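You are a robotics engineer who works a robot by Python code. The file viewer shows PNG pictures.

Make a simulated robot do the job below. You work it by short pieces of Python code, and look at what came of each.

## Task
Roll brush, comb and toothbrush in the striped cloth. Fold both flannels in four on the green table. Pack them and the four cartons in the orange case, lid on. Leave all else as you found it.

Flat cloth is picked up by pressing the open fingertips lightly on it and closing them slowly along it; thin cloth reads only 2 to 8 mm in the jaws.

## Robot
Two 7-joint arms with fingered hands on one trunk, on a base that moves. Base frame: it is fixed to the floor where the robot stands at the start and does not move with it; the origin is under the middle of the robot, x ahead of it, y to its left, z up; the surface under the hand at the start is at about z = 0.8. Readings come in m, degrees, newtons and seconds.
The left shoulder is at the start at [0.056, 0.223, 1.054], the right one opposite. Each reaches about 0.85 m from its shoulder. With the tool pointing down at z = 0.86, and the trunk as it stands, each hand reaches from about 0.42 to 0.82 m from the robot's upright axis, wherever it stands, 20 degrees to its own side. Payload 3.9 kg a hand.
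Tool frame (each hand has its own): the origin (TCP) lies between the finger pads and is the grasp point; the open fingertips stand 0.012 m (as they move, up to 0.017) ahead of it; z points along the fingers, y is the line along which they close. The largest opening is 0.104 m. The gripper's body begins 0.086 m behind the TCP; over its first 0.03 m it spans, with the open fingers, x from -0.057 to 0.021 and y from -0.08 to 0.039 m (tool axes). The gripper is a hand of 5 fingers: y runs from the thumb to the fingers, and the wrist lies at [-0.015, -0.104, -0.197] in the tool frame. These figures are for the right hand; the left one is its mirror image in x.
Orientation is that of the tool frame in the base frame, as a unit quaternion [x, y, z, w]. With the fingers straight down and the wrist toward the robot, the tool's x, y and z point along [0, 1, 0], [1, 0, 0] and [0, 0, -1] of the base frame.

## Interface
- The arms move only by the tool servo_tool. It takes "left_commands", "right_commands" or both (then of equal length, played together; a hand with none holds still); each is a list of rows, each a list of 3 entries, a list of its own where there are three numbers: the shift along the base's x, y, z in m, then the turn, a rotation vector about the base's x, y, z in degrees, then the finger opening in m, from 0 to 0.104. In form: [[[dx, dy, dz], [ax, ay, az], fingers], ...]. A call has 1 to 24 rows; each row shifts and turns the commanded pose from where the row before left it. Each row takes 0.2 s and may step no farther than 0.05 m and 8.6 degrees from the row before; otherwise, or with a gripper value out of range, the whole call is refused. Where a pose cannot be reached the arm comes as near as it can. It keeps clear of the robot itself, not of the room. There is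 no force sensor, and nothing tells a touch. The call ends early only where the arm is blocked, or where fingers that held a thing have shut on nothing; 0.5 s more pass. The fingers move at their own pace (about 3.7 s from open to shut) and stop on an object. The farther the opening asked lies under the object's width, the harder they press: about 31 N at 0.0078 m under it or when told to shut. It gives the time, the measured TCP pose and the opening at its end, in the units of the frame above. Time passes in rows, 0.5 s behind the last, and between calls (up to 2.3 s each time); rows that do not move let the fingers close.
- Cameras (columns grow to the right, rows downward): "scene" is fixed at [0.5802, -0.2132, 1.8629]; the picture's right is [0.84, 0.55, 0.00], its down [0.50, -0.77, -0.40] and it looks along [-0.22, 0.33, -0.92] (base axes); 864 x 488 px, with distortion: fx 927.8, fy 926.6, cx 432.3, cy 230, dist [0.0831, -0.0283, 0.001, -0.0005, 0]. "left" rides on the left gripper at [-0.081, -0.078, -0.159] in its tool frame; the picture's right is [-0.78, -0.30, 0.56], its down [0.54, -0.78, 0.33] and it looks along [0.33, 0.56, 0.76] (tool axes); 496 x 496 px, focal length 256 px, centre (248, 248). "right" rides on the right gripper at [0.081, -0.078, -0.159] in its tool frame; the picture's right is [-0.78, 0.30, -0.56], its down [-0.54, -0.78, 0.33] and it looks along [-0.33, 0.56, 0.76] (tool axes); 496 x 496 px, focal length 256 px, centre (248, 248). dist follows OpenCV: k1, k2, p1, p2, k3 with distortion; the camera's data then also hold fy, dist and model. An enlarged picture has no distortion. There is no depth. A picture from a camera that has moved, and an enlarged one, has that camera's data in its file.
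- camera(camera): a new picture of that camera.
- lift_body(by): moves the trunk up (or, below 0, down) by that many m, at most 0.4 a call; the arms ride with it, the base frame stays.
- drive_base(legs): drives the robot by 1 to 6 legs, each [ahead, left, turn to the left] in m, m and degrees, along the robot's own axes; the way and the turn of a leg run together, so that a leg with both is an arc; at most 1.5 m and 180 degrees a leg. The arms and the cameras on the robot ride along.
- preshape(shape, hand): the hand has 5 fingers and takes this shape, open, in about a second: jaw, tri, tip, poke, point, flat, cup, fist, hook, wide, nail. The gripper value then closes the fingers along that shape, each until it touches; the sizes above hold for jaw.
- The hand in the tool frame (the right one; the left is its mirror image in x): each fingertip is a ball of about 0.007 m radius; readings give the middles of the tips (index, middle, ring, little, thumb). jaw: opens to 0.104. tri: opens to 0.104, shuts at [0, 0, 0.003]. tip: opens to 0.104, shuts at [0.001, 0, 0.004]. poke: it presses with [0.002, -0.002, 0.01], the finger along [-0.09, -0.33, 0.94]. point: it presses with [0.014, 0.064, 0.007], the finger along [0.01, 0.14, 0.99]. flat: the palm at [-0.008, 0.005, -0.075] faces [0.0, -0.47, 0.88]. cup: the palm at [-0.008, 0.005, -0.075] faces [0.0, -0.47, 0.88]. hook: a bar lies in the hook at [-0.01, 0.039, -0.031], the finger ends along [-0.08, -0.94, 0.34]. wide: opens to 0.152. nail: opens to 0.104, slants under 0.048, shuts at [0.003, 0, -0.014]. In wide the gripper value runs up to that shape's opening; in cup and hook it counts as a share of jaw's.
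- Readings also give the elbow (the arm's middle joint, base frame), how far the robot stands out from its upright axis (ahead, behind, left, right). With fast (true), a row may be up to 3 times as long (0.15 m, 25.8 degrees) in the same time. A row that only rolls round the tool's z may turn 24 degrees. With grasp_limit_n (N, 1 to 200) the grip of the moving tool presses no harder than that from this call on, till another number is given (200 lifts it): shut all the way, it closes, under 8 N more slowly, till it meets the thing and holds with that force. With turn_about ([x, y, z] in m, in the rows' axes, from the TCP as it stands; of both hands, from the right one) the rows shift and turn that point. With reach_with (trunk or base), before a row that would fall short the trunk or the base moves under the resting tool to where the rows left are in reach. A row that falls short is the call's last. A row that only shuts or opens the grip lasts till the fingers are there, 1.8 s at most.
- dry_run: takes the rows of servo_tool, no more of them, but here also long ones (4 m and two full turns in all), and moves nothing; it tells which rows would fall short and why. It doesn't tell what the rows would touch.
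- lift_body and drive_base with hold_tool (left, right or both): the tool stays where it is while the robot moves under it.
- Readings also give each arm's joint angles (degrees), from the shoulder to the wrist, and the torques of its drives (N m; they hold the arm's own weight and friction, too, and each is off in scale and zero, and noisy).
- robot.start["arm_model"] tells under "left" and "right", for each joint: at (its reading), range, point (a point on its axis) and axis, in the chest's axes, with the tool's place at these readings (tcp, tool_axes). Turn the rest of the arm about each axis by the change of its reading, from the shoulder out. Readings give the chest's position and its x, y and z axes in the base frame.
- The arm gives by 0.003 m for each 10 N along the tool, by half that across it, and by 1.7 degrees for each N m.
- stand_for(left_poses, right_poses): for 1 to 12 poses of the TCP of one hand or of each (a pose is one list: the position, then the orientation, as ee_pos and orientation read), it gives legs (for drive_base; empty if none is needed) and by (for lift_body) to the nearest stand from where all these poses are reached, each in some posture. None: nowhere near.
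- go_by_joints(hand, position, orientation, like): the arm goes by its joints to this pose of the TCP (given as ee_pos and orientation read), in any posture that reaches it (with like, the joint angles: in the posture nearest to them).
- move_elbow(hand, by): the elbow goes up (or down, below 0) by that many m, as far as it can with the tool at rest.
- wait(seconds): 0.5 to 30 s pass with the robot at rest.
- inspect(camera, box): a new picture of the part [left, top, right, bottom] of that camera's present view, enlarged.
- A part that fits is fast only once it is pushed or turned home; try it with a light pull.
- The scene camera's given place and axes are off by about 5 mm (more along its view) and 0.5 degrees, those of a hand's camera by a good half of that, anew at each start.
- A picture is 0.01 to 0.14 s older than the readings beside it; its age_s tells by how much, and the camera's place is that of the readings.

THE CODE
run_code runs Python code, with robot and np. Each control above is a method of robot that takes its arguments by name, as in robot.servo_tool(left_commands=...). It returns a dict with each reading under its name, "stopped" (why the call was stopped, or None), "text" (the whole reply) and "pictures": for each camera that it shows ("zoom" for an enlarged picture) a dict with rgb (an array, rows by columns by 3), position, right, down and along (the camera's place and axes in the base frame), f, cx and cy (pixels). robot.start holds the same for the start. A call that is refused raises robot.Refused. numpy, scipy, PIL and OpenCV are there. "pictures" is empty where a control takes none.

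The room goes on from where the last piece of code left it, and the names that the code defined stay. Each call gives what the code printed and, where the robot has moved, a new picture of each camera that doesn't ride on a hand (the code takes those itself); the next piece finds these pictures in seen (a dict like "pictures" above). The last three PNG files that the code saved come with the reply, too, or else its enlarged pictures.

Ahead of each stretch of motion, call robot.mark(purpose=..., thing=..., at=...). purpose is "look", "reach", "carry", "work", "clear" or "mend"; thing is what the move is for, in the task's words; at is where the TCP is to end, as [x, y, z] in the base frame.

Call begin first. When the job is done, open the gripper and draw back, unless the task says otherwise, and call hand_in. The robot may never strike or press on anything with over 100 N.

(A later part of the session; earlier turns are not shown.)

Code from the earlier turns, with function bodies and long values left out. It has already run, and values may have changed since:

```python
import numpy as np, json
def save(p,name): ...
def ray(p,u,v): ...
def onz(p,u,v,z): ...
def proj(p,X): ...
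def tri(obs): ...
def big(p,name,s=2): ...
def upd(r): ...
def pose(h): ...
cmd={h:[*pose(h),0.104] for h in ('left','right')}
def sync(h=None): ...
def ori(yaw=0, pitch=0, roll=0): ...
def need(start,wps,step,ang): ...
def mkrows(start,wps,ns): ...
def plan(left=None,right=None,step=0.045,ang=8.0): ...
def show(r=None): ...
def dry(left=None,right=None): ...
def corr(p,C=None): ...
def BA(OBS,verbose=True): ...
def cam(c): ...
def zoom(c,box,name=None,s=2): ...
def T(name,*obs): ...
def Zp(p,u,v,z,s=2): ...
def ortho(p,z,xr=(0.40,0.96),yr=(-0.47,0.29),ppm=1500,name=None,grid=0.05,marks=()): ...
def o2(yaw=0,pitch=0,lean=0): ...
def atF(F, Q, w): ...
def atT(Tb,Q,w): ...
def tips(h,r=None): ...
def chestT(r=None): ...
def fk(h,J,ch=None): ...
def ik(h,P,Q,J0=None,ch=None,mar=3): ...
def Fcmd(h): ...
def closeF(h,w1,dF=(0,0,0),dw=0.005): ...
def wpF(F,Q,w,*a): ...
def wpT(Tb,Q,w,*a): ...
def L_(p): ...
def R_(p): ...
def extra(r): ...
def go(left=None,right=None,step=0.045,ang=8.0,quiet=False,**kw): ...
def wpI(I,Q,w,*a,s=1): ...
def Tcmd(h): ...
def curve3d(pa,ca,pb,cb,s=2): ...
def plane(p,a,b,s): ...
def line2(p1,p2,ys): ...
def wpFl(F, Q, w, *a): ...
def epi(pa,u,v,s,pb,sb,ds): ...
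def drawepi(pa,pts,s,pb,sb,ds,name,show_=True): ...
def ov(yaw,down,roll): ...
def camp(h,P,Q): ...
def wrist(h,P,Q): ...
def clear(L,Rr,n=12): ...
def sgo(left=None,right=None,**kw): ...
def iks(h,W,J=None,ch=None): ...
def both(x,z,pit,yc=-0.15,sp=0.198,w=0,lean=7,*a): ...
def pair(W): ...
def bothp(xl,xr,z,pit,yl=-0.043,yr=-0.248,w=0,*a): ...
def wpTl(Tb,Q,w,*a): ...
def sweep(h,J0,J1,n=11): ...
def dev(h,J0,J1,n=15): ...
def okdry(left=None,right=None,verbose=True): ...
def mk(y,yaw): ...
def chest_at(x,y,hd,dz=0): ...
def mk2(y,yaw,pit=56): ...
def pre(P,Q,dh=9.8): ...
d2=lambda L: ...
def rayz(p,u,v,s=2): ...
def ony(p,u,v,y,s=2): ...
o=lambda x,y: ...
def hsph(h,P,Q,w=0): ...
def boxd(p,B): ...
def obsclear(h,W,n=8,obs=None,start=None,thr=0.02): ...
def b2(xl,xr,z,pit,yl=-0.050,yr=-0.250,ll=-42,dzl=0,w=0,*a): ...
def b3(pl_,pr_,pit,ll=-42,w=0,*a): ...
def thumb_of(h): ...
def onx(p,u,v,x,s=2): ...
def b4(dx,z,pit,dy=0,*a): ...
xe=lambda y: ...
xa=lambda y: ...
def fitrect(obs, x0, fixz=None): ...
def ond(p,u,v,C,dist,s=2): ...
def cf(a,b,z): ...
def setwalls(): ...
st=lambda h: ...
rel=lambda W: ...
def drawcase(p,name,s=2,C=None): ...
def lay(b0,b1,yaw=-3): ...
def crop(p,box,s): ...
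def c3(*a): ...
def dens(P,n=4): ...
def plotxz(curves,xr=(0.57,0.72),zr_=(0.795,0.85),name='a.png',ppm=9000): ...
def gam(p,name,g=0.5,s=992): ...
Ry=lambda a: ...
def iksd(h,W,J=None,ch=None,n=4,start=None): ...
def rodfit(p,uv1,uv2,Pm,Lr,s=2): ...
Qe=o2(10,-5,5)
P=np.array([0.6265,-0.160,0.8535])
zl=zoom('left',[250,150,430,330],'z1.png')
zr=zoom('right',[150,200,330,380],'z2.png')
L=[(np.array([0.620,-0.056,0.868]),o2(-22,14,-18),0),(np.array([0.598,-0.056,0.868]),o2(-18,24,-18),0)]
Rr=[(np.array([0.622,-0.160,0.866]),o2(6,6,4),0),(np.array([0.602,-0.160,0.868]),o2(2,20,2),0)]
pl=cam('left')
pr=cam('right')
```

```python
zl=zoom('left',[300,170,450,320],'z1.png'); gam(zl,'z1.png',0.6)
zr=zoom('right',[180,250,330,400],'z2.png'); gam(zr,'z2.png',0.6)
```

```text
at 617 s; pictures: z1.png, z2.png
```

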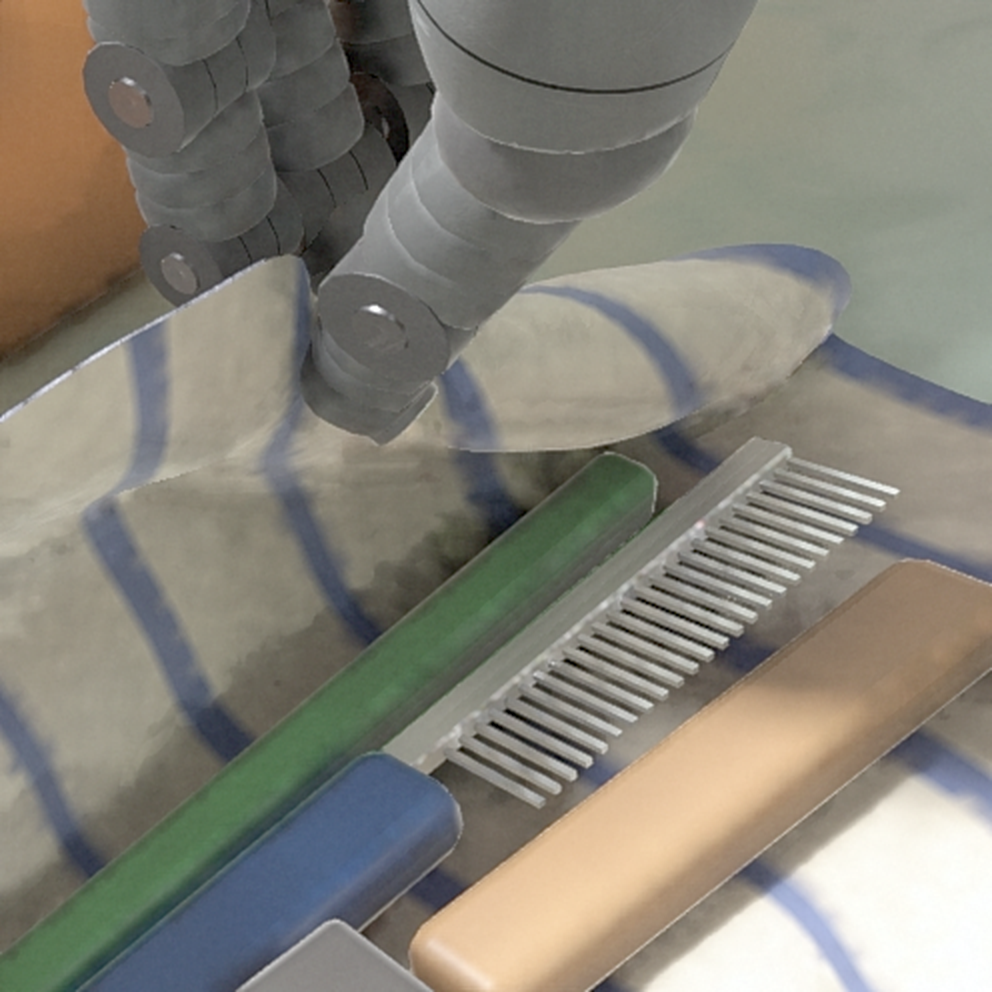

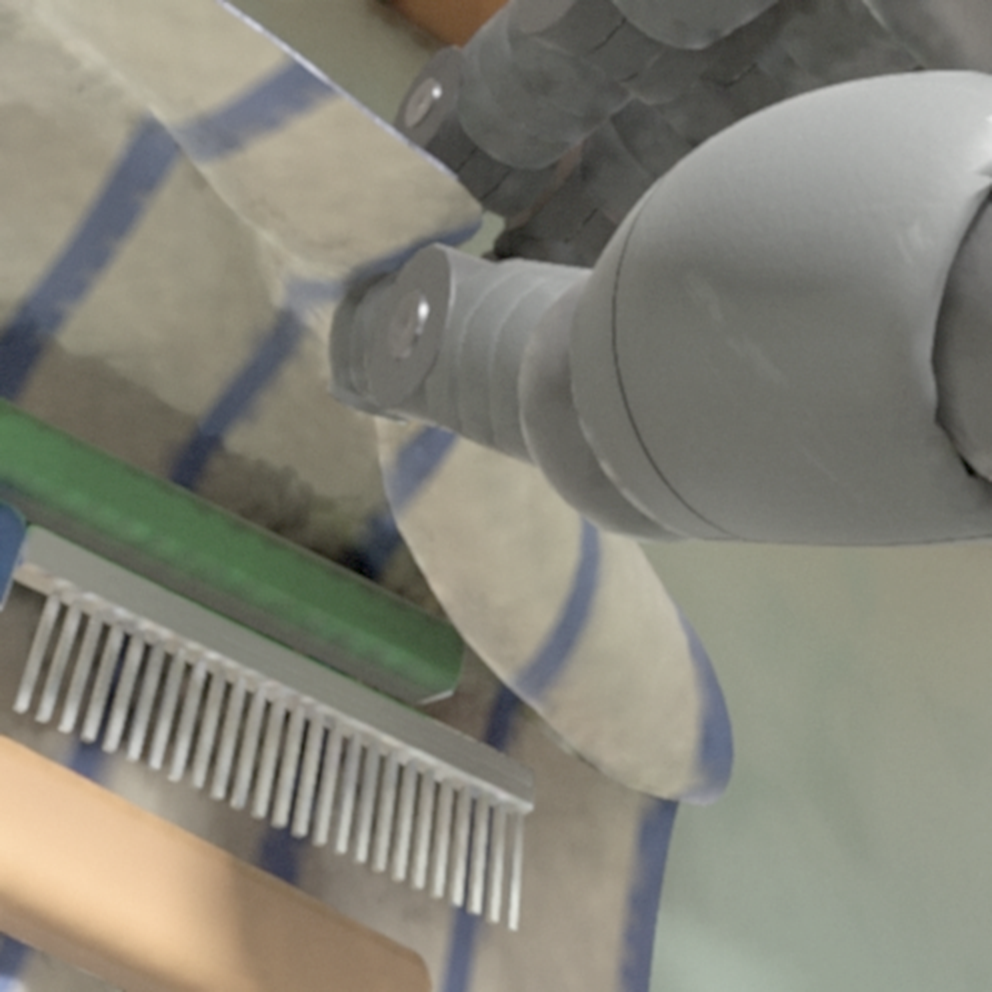

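```python
L=[(np.array([0.574,-0.056,0.860]),o2(-22,34,-17),0),(np.array([0.556,-0.056,0.846]),o2(-24,42,-14),0),(np.array([0.544,-0.056,0.836]),o2(-25,45,-12),0)]
Rr=[(np.array([0.576,-0.161,0.860]),o2(4,32,4),0),(np.array([0.558,-0.161,0.845]),o2(5,41,6),0),(np.array([0.546,-0.161,0.831]),o2(6,45,8),0)]
clear(L,Rr); obsclear('left',L,thr=0.03); obsclear('right',Rr,thr=0.03); print(okdry(L,Rr))
```

```text
least gap (np.float64(0.008), 'cam', 'cam', 0.09) largest TCP distance 0.105
left {'table': (0.0218, 't_t', np.float64(3.0))}
right {'table': (0.0167, 't_t', np.float64(3.0))}
True
at 617 s; pictures: scene
```

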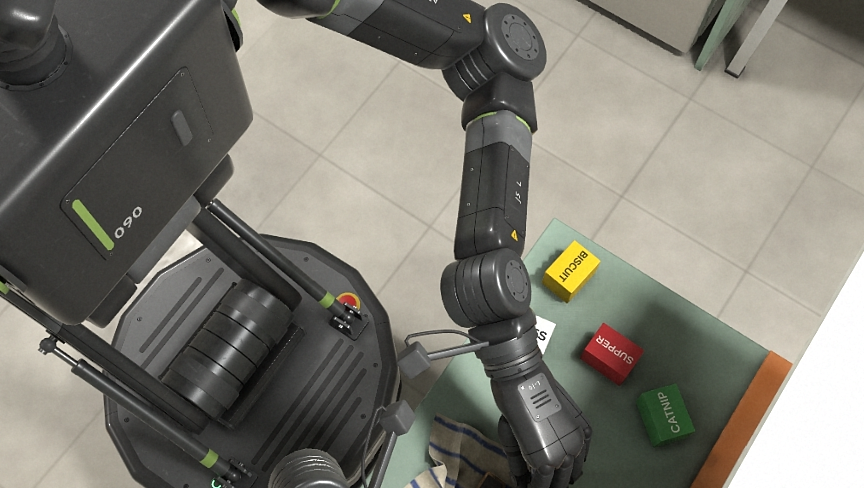

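```python
robot.mark(purpose='work',thing='striped cloth',at=[0.546,-0.161,0.831])
go(left=L,right=Rr,step=0.01,grasp_limit_n=15)
pl=cam('left'); pr=cam('right'); gam(pl,'l.png',0.7); gam(pr,'r.png',0.7)
```

```text
left [ 0.5414 -0.0546  0.8364] err mm [-2.6  1.4  0.4] deg [ 0.3 -0.3  0. ] w 0.0 J [17.7, 28.5, -51.0, 110.6, -26.0, -24.4, 63.9] elb [0.193, 0.325, 0.88]
right [ 0.5439 -0.1618  0.8315] err mm [-2.1 -0.8  0.5] deg [ 0.1 -0.2  0.2] w 0.0 J [32.9, 48.5, -76.2, 118.0, -47.2, -55.7, 103.3] elb [0.221, -0.497, 0.964]
t 619.5 base [0.0787, -0.042, 0.1] chest [0.063, -0.0411, 1.163]
at 621 s; pictures: scene, l.png, r.png
```

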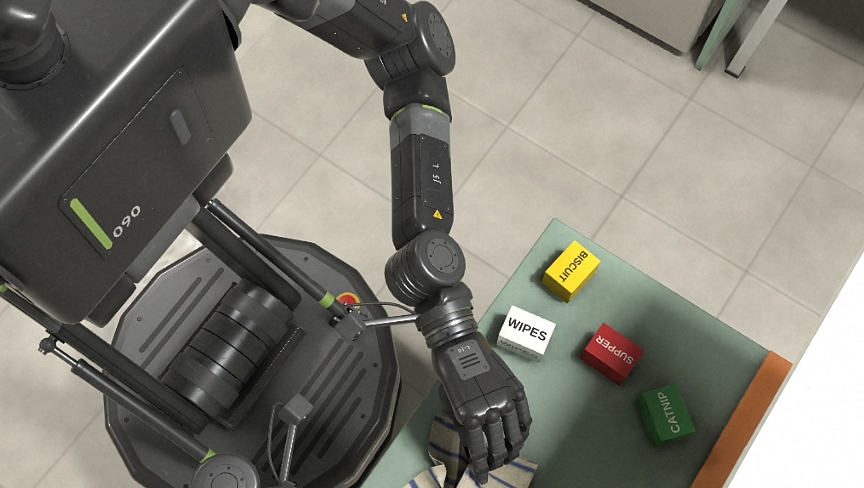

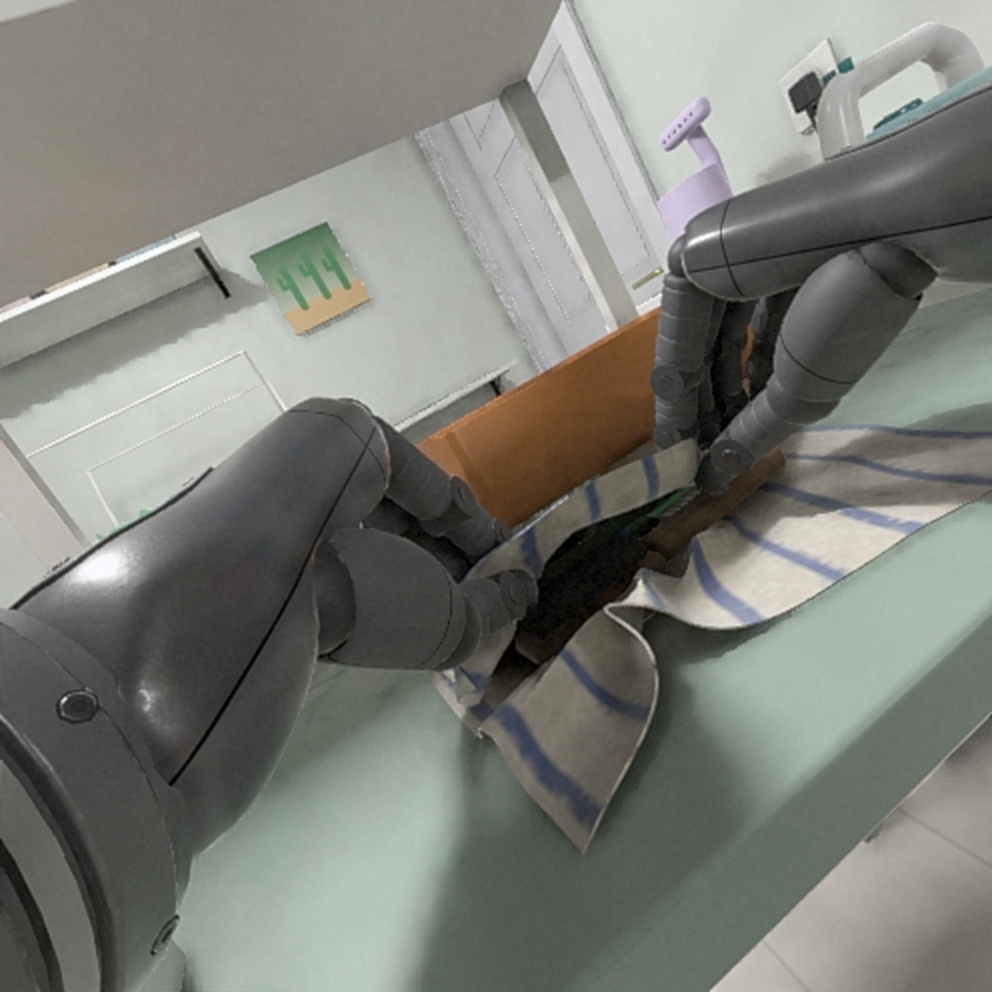

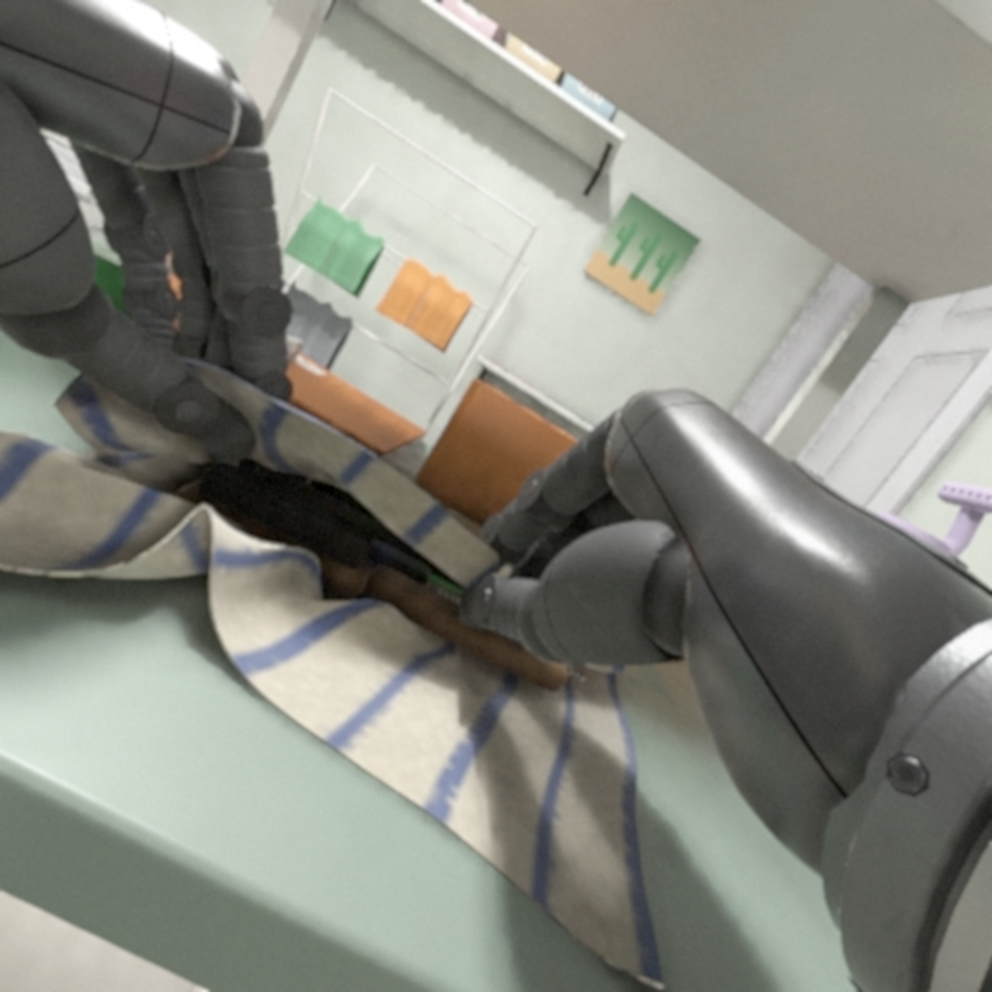

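```python
L=[(np.array([0.540,-0.056,0.834]),o2(-25,45,-12),0,0.01,2)]
Rr=[(np.array([0.538,-0.161,0.826]),o2(6,45,8),0,0.01,2)]
go(left=L,right=Rr,quiet=True)
robot.mark(purpose='clear',thing='striped cloth',at=[0.56,-0.215,0.885])
Rr=[(np.array([0.538,-0.161,0.829]),o2(6,45,8),0.02,0.02,3),(np.array([0.518,-0.163,0.836]),o2(7,42,8),0.026,0.01),(np.array([0.512,-0.18,0.87]),o2(9,28,8),0.04),(np.array([0.565,-0.215,0.885]),o2(8,6,6),0.05)]
clear(None,Rr)
sgo(right=Rr,step=0.025)
pl=cam('left'); pr=cam('right'); gam(pl,'l.png',0.7); gam(pr,'r.png',0.7)
```

```text
least gap (np.float64(0.051), 'cam', 'cam', 1.0) largest TCP distance 0.169
left [ 0.5385 -0.0549  0.8341] err mm [-1.5  1.1  0.1] deg [ 0.4 -0.2  0. ] w 0.0 J [17.0, 28.5, -50.9, 111.0, -26.4, -24.4, 63.8] elb [0.19, 0.324, 0.878]
right [ 0.5639 -0.2161  0.8855] err mm [-1.1 -1.1  0.5] deg [ 0.1 -0.1 -0.1] w 0.0483 J [65.7, 55.5, -75.5, 119.0, 38.6, -61.7, 63.9] elb [0.283, -0.524, 1.074]
t 628.1 base [0.0787, -0.042, -0.0] chest [0.0638, -0.0413, 1.1623]
at 628 s; pictures: scene, l.png, r.png
```

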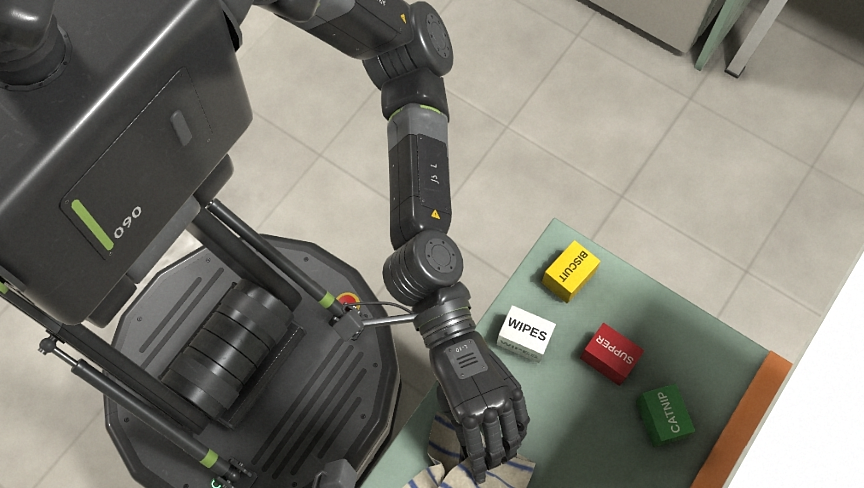

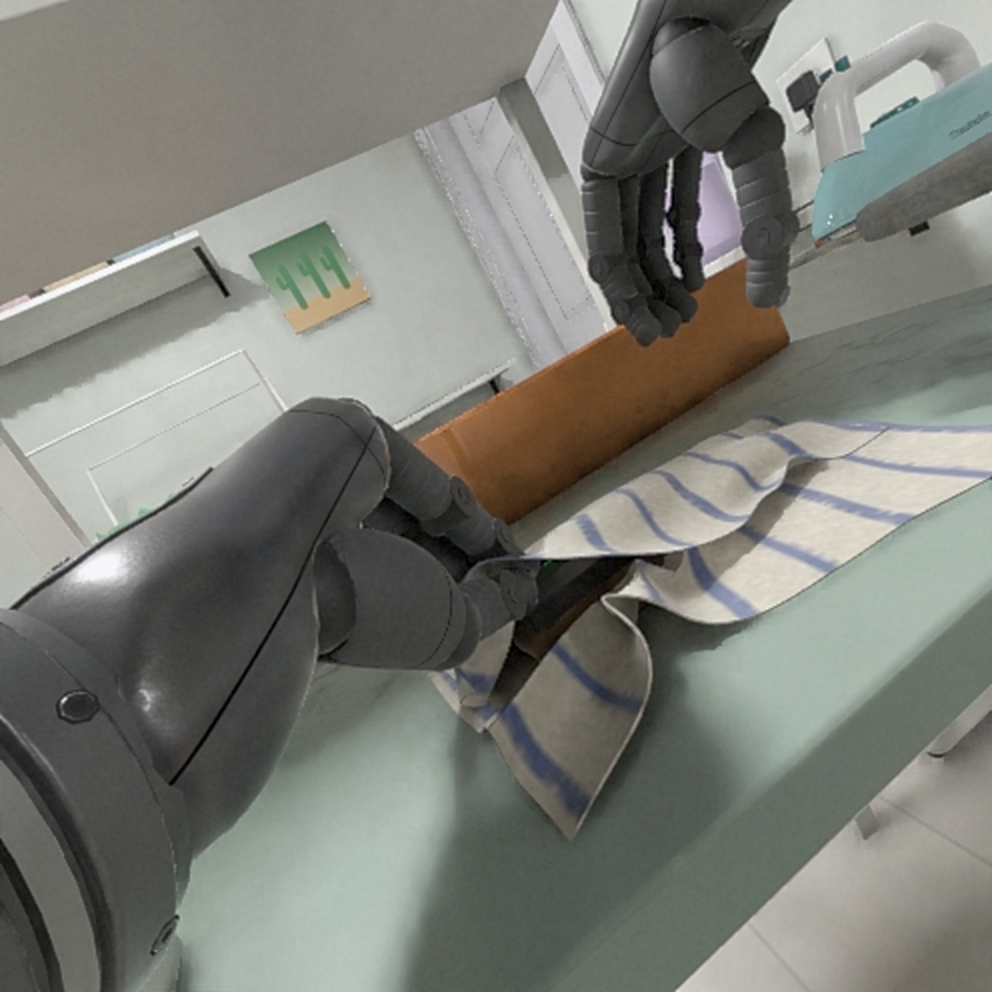

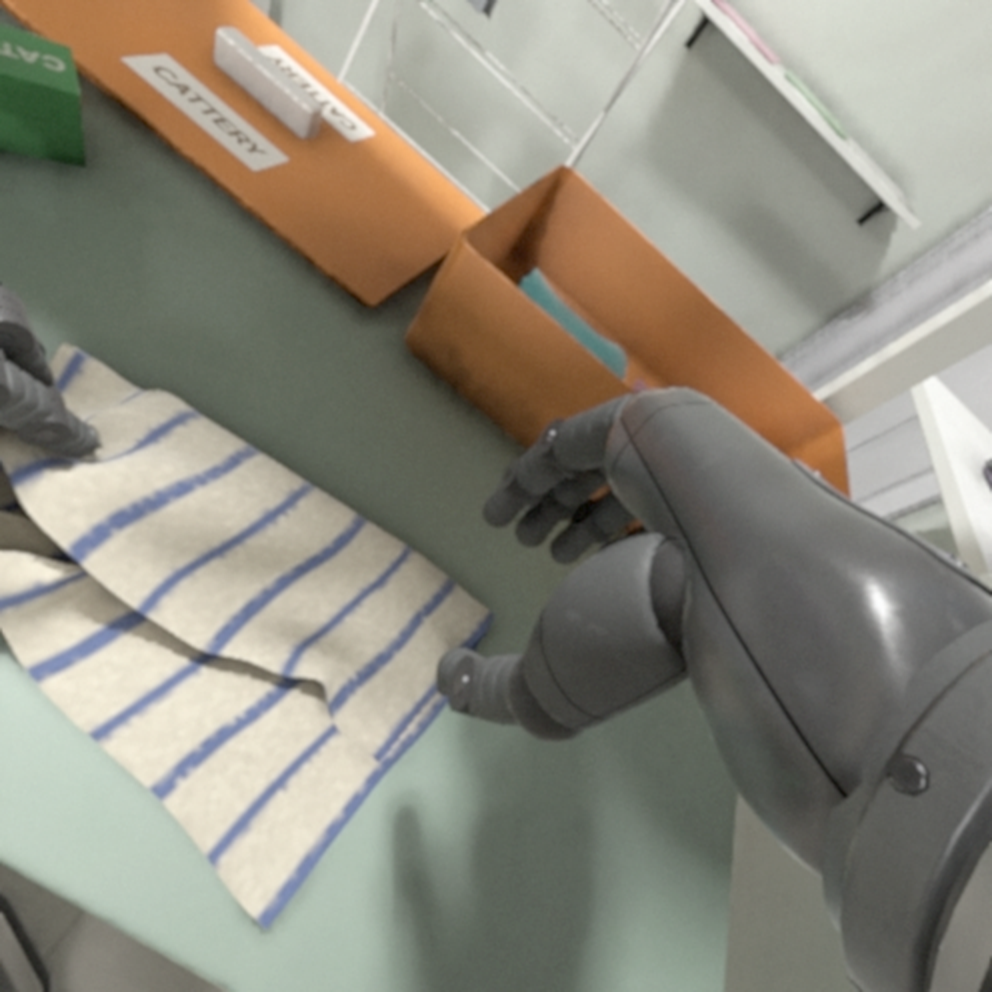

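```python
L=[(np.array([0.538,-0.056,0.836]),o2(-25,45,-12),0.02,0.02,3),(np.array([0.516,-0.052,0.843]),o2(-25,42,-12),0.026,0.01),(np.array([0.495,-0.045,0.875]),o2(-20,30,-8),0.045),(np.array([0.485,-0.04,0.885]),o2(-16,22,-6),0.055)]
P0,Q0,w0=cmd['right']
Rr=[(P0,Q0,w0),(P0+[-0.01,0,0],o2(9,9,6),0.052),(np.array([0.515,-0.21,0.885]),o2(12,15,5),0.056),(np.array([0.48,-0.205,0.885]),o2(14,22,5),0.06)]
clear(L,Rr); obsclear('left',L,thr=0.03)
robot.mark(purpose='reach',thing='striped cloth',at=[0.485,-0.04,0.885])
sgo(left=L,right=Rr,step=0.025)
pl=cam('left'); pr=cam('right'); gam(pl,'l.png',0.8); gam(pr,'r.png',0.8)
ortho(pr,0.803,(0.40,0.66),(-0.30,0.04),2800,'or.png',0.02)
```

```text
least gap (np.float64(0.06), 'cam', 'cam', 4.0) largest TCP distance 0.173
left {'table': (0.0147, 't_t', np.float64(1.0))}
left [ 0.4825 -0.0391  0.8849] err mm [-2.5  0.9 -0.1] deg [ 0.2  0.  -0.1] w 0.0528 J [29.0, 24.5, -56.8, 131.2, -4.1, -78.9, 52.5] elb [0.249, 0.303, 0.893]
right [ 0.478  -0.2058  0.8855] err mm [-2.  -0.8  0.5] deg [ 0.2 -0.1 -0.3] w 0.0591 J [48.1, 66.6, -75.6, 139.5, 2.7, -56.5, 78.9] elb [0.21, -0.557, 1.061]
t 631.4 base [0.0787, -0.042, 0.1] chest [0.0632, -0.0414, 1.1632]
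at 631 s; pictures: scene, l.png, r.png, or.png
```

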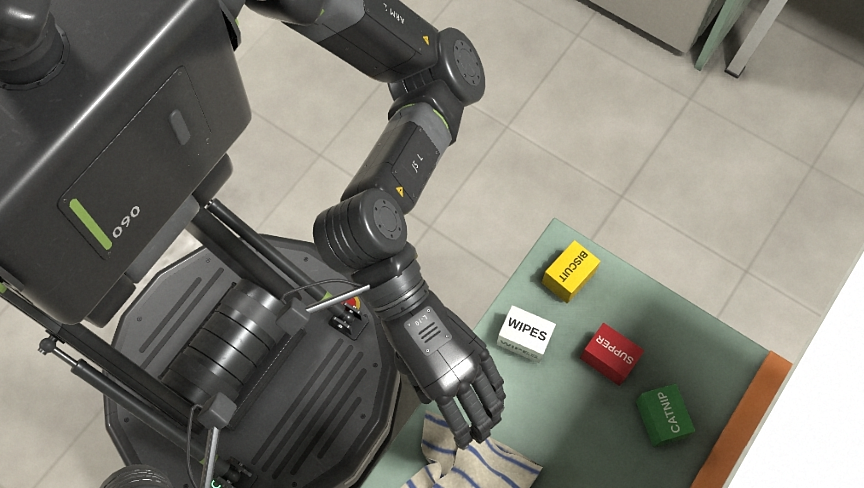

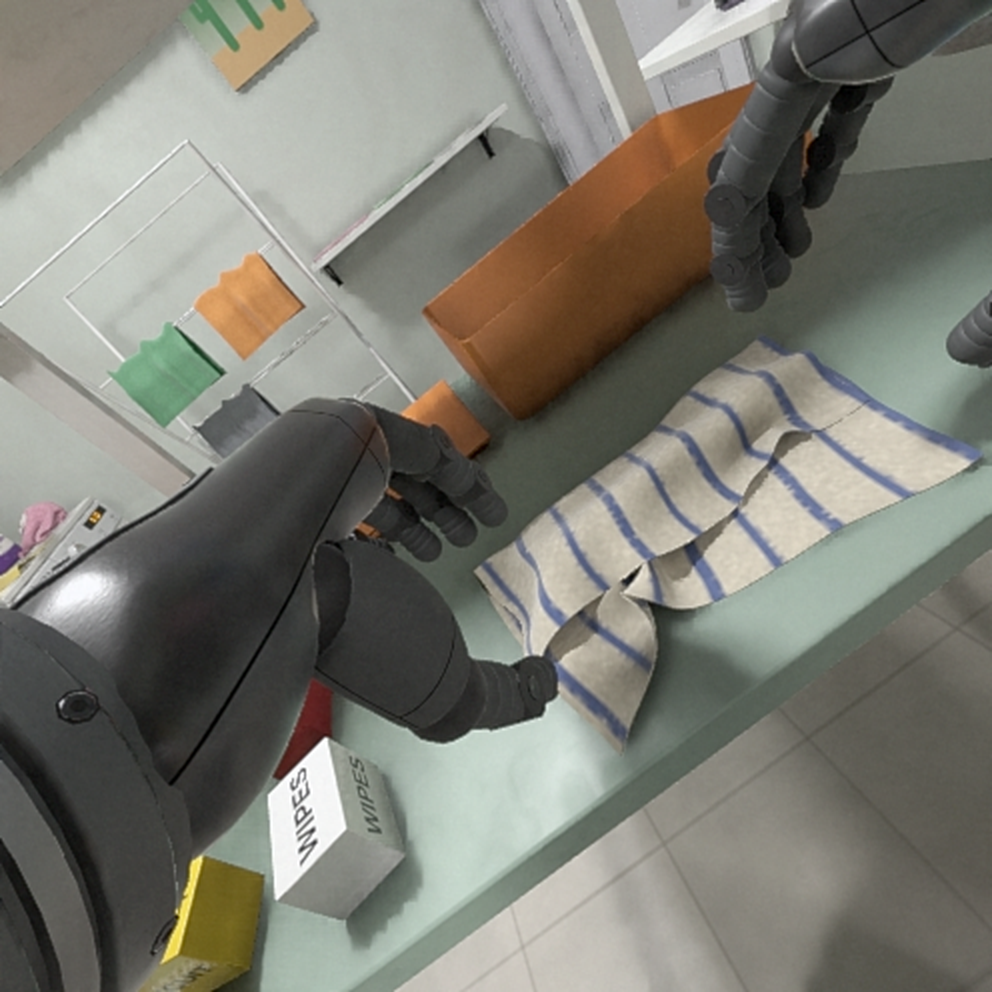

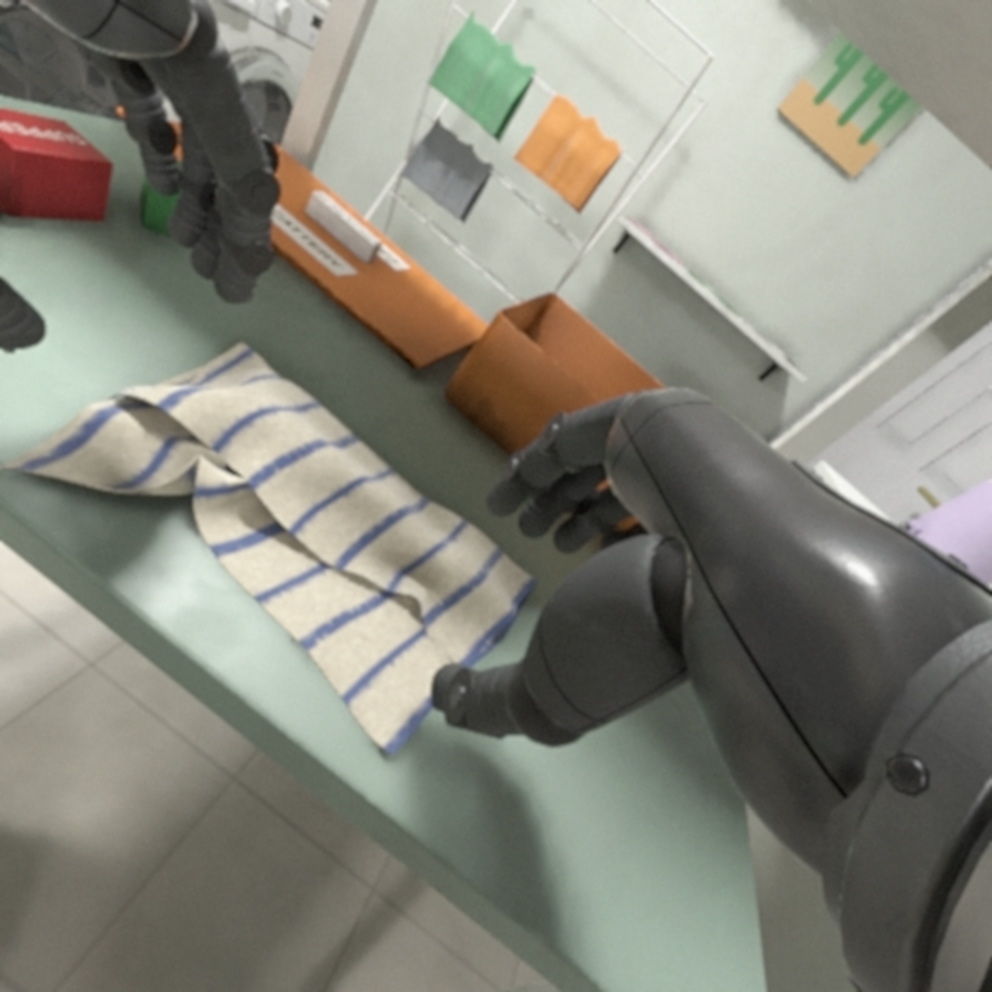

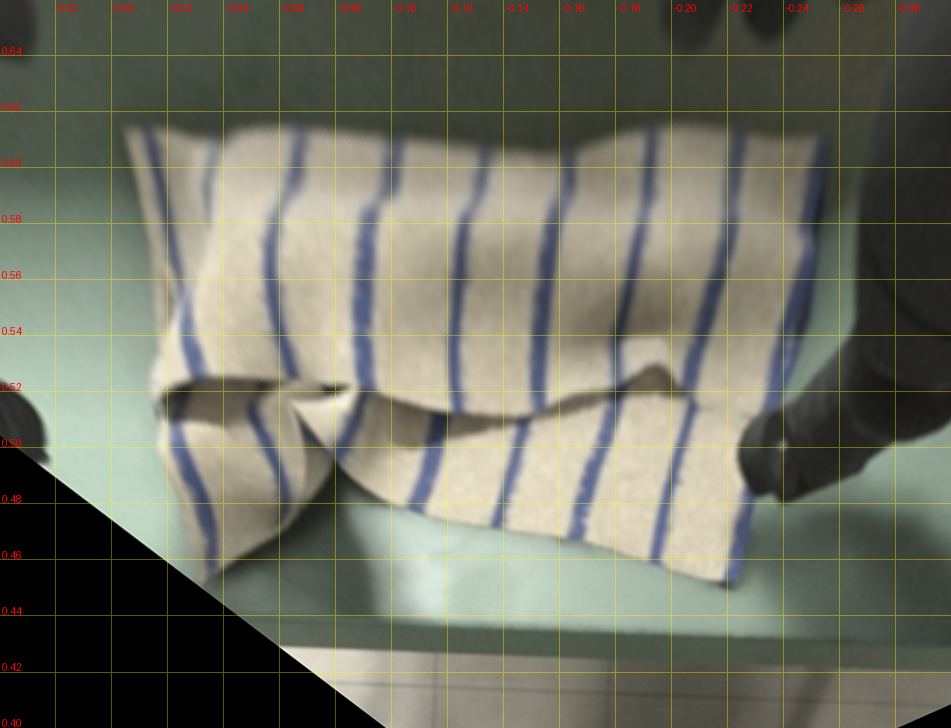

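```python
zl=zoom('left',[260,260,390,390],'z1.png'); gam(zl,'z1.png',0.8)
zr=zoom('right',[0,170,150,320],'z2.png'); gam(zr,'z2.png',0.8)
zs=zoom('scene',[380,388,558,488],'z3.png')
```

```text
at 631 s; pictures: z1.png, z2.png, z3.png
```

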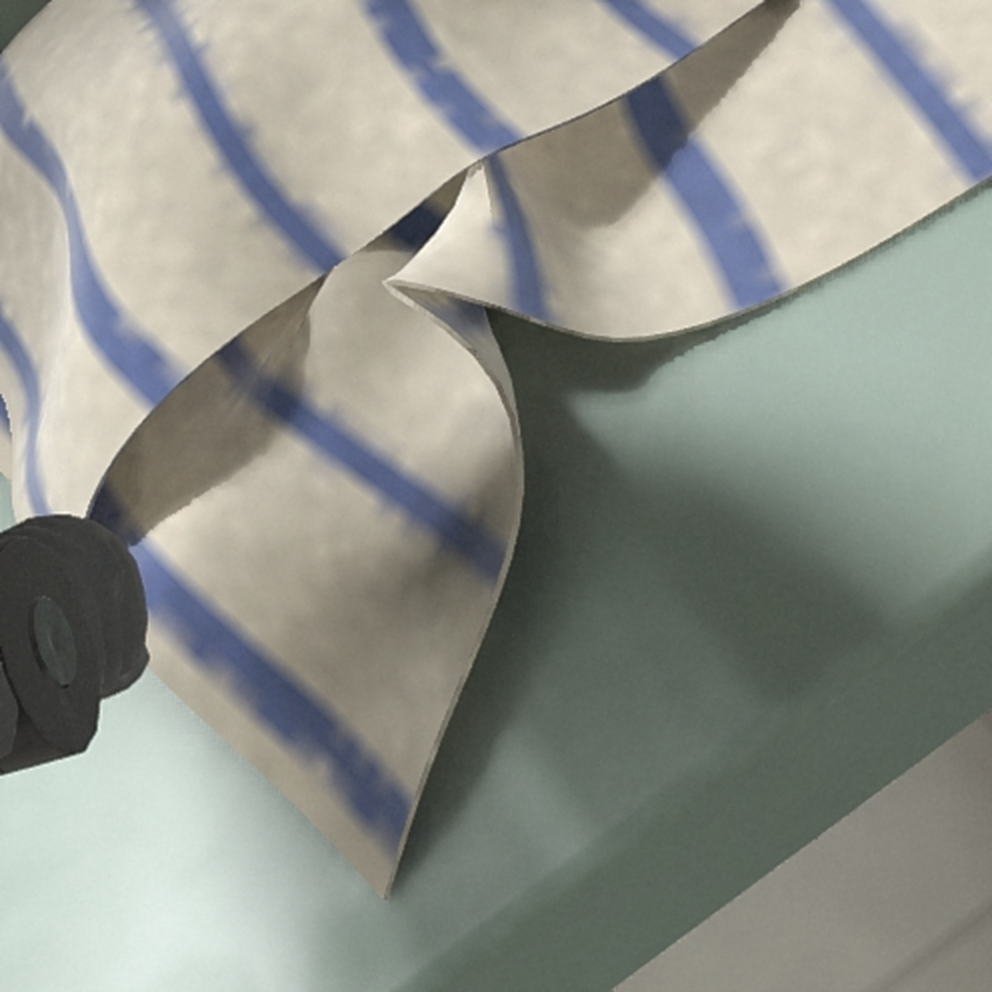

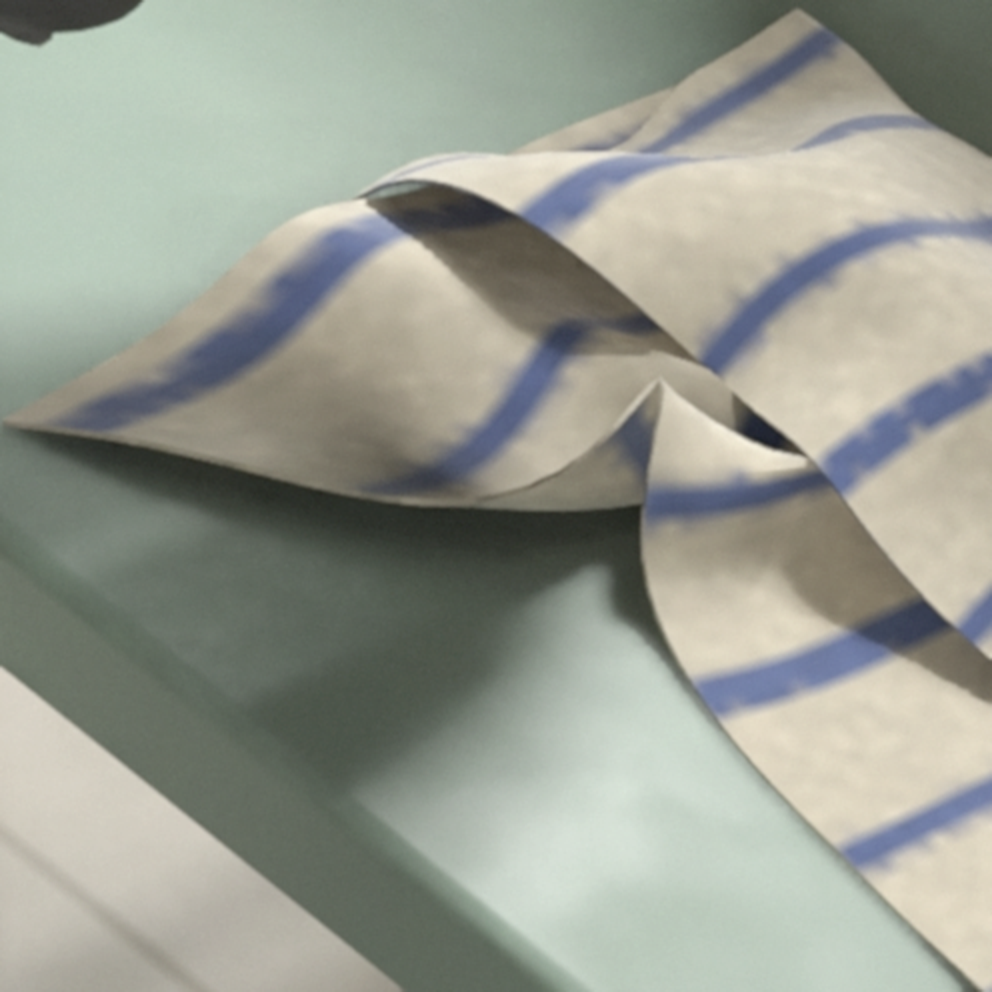

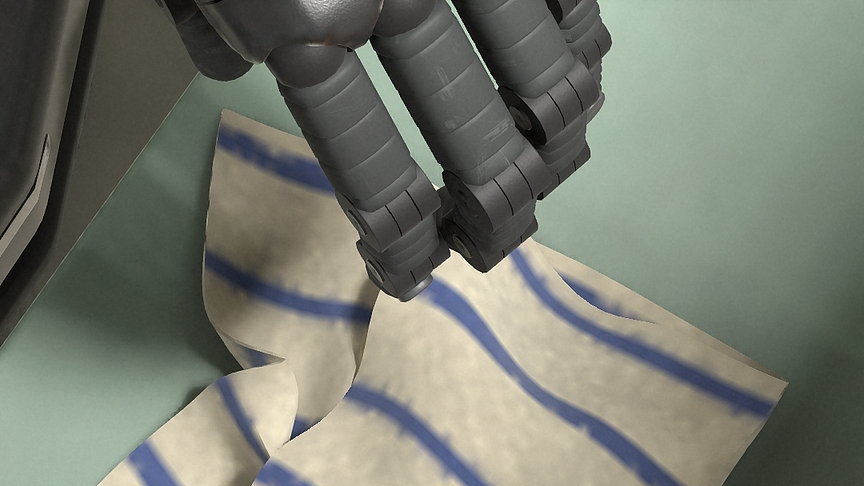

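```python
T('corner',(zl,387,899,2),(zr,5,423,2),(zs,222,109,1))
T('s1',(zl,408,825,2),(zr,75,430,2),(zs,216,140,1))
T('s2',(zl,506,566,2),(zr,400,492,2),(zs,204,262,1))
T('peak',(zl,385,283,2),(zr,661,378,2),(zs,287,358,1))
T('s4',(zl,532,318,2),(zr,643,508,2),(zs,222,377,1))
T('s5',(zl,762,302,2),(zr,710,700,2),(zs,134,447,1))
T('inner s3',(zl,150,390,2),(zr,535,222,2))
T('inner s4',(zl,330,264,2),(zr,708,366,2),(zs,350,392,1))
T('inner s5',(zl,503,148,2),(zr,832,477,2),(zs,262,470,1))
T('s7',(pl,778,567,2),(pr,261,602,2)); T('s8',(pl,836,530,2),(pr,304,646,2));T('s9',(pl,905,496,2),(pr,346,702,2));T('cR',(pl,984,457,2),(pr,387,755,2))
```

```text
corner [ 0.4522 -0.0306  0.8011] [[2.1, 1.9], [3.2, -1.3], [0.5, -1.2]]
s1 [ 0.4551 -0.0375  0.8044] [[2.5, 2.1], [6.5, -0.5], [0.6, -3.9]]
s2 [ 0.4698 -0.0642  0.8089] [[0.7, -2.6], [-4.7, -0.3], [1.4, 1.6]]
peak [ 0.4985 -0.0742  0.824 ] [[0.0, 1.9], [0.4, -1.6], [-0.8, 1.8]]
s4 [ 0.4877 -0.0848  0.8147] [[1.0, 3.5], [1.4, -3.0], [-1.2, 2.4]]
s5 [ 0.4786 -0.1074  0.8025] [[1.6, 1.1], [-1.4, -2.6], [-0.3, 2.7]]
inner s3 [ 0.5099 -0.0431  0.8219] [[3.3, 4.1], [3.6, -3.3]]
inner s4 [ 0.5138 -0.0712  0.8154] [[1.4, 2.4], [1.8, -1.8], [-0.1, 0.3]]
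inner s5 [ 0.507  -0.0973  0.8198] [[0.4, 1.0], [-0.1, -1.3], [-0.4, 1.4]]
s7 [ 0.4772 -0.1376  0.7959] [[0.2, 0.2], [0.2, -0.3]]
s8 [ 0.4708 -0.1655  0.7992] [[0.5, 0.4], [0.4, -0.5]]
s9 [ 0.4634 -0.1952  0.7974] [[1.0, 0.7], [0.7, -1.0]]
cR [ 0.451  -0.2208  0.8046] [[0.8, 0.5], [0.5, -0.8]]
at 631 s; pictures: none, as the robot has not moved
```

```python
import linecache
ks=sorted(int(k[4:]) for k in linecache.cache if k.startswith('code') and k[4:].isdigit())
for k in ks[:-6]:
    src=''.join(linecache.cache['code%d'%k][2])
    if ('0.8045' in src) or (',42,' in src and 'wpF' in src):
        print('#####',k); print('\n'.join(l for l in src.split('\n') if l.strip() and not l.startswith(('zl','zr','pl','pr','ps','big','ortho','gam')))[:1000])
print(len(ks), ks[-30:])
```

```text
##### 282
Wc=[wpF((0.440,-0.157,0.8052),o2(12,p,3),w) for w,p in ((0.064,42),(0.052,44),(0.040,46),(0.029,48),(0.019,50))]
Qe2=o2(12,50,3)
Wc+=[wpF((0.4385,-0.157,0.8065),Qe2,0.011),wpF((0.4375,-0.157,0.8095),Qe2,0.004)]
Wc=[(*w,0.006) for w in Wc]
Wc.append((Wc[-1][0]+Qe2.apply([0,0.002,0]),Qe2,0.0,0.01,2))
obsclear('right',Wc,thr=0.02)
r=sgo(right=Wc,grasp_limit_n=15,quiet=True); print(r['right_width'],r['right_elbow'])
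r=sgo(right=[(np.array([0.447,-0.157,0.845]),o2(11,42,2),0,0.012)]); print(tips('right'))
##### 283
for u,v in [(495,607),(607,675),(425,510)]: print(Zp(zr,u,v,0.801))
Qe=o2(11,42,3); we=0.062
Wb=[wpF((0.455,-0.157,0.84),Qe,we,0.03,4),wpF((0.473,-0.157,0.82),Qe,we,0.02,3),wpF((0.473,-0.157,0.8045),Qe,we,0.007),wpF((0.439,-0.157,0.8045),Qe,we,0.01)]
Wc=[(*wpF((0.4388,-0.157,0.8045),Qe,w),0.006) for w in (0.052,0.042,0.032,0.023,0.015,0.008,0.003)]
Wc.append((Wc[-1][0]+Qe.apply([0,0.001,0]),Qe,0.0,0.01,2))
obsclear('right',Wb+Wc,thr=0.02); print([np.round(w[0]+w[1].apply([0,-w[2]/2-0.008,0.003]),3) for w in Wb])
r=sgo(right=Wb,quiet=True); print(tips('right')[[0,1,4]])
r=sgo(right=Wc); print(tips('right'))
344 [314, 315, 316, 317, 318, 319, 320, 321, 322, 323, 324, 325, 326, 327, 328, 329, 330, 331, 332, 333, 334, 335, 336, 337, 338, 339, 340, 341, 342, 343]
at 631 s; pictures: none, as the robot has not moved
```

```python
QRe=o2(14,42,4); QLe=o2(-14,42,-4); we=0.074
Rb=[wpF((0.476,-0.182,0.875),o2(14,36,4),we,0.03,4),wpF((0.480,-0.178,0.835),QRe,we,0.02,3),wpF((0.483,-0.178,0.816),QRe,we,0.012),wpF((0.483,-0.178,0.8045),QRe,we,0.006)]
Lb=[wpFl((0.476,-0.050,0.875),o2(-14,36,-4),we,0.03,4),wpFl((0.480,-0.054,0.835),QLe,we,0.02,3),wpFl((0.483,-0.054,0.816),QLe,we,0.012),wpFl((0.484,-0.054,0.8045),QLe,we,0.006)]
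clear(Lb,Rb); obsclear('left',Lb,thr=0.02); obsclear('right',Rb,thr=0.02)
print([np.round(w[0]+w[1].apply([0,-w[2]/2-0.008,0.003]),3) for w in Rb]);print([np.round(w[0]+w[1].apply([0,-w[2]/2-0.008,0.003]),3) for w in Lb])
print(okdry(Lb,Rb)); iks('left',Lb); iks('right',Rb)
```

```text
least gap (np.float64(0.038), 'cam', 'cam', 4.0) largest TCP distance 0.164
left {'table': (-0.0025, 't_m', np.float64(4.0))}
right {'table': (-0.0026, 't_m', np.float64(4.0))}
[array([ 0.406, -0.2  ,  0.823]), array([ 0.415, -0.194,  0.776]), array([ 0.418, -0.194,  0.757]), array([ 0.418, -0.194,  0.746])]
[array([ 0.405, -0.034,  0.824]), array([ 0.415, -0.04 ,  0.776]), array([ 0.418, -0.04 ,  0.757]), array([ 0.419, -0.04 ,  0.746])]
True
left [ 0.439 -0.042  0.852] [ 15.  28. -67. 131. -39. -68.  65.] 0.0 0.0 elb [0.18 0.32 0.87] wr [0.25 0.03 0.95]
left [ 0.445 -0.047  0.809] [ 12.  29. -70. 121. -55. -59.  79.] 0.0 0.0 elb [0.16 0.32 0.87] wr [0.25 0.03 0.88]
left [ 0.448 -0.047  0.79 ] [ 12.  28. -70. 117. -57. -57.  83.] 0.0 0.0 elb [0.16 0.32 0.87] wr [0.25 0.03 0.87]
left [ 0.449 -0.047  0.778] [ 12.  28. -70. 115. -59. -56.  85.] 0.0 0.0 elb [0.16 0.32 0.87] wr [0.25 0.03 0.85]
right [ 0.439 -0.191  0.852] [ 30.  64. -81. 139. -40. -58.  96.] 0.0 0.0 elb [ 0.18 -0.55  1.02] wr [ 0.25 -0.27  0.95]
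right [ 0.446 -0.187  0.809] [ 25.  59. -84. 128. -58. -57. 107.] 0.0 0.0 elb [ 0.17 -0.54  0.99] wr [ 0.25 -0.27  0.88]
right [ 0.449 -0.187  0.79 ] [ 25.  58. -84. 124. -61. -56. 110.] 0.0 0.0 elb [ 0.17 -0.53  0.98] wr [ 0.25 -0.27  0.87]
right [ 0.449 -0.187  0.778] [ 24.  57. -84. 121. -62. -56. 111.] 0.0 0.0 elb [ 0.17 -0.53  0.98] wr [ 0.25 -0.27  0.85]
at 631 s; pictures: scene
```

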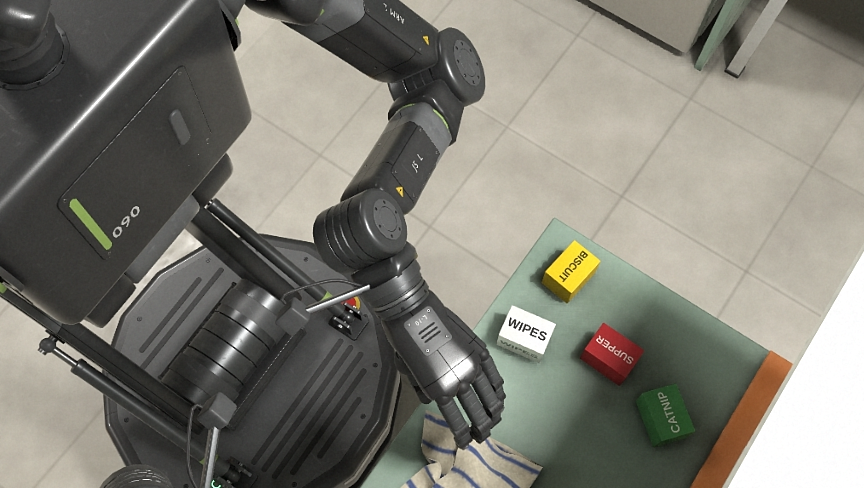

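```python
xe=lambda y:0.4446+0.0385*(y-0.015)-0.001
FR=(xe(-0.195)+0.0015,-0.195,0.8045); FL=(xe(-0.047)+0.0015,-0.047,0.8045); print(FR,FL)
Rd=[wpF(FR,QRe,0.066,0.009)]; Ld=[wpFl(FL,QLe,0.066,0.009)]
print(okdry(Lb[1:]+Ld,Rb[1:]+Rd))
robot.mark(purpose='reach',thing='striped cloth',at=Rb[-1][0].round(3).tolist())
go(left=Lb,right=Rb); print(tips('left')[[0,1,4]]); print(tips('right')[[0,1,4]])
pl=cam('left'); pr=cam('right'); gam(pl,'l.png',0.8); gam(pr,'r.png',0.8)
```

```text
(0.437015, -0.195, 0.8045) (0.442713, -0.047, 0.8045)
True
left [ 0.4458 -0.0459  0.7798] err mm [-3.4  1.2  1.7] deg [ 0.3 -0.4  0.1] w 0.0747 J [8.5, 27.1, -67.4, 115.1, -59.8, -54.1, 82.4] elb [0.142, 0.315, 0.864]
right [ 0.4464 -0.1875  0.78  ] err mm [-2.3 -0.7  2. ] deg [ 0.1 -0.5  0.2] w 0.0735 J [21.5, 57.2, -81.4, 121.7, -64.0, -55.0, 111.4] elb [0.166, -0.529, 0.979]
t 634.0 base [0.0787, -0.042, -0.0] chest [0.0612, -0.0414, 1.1633]
[[ 0.4789 -0.0612  0.8073]
 [ 0.4841 -0.0446  0.806 ]
 [ 0.4156 -0.0385  0.7472]]
[[ 0.4786 -0.1732  0.8077]
 [ 0.4835 -0.1892  0.8079]
 [ 0.4165 -0.1963  0.7478]]
at 634 s; pictures: scene, l.png, r.png
```

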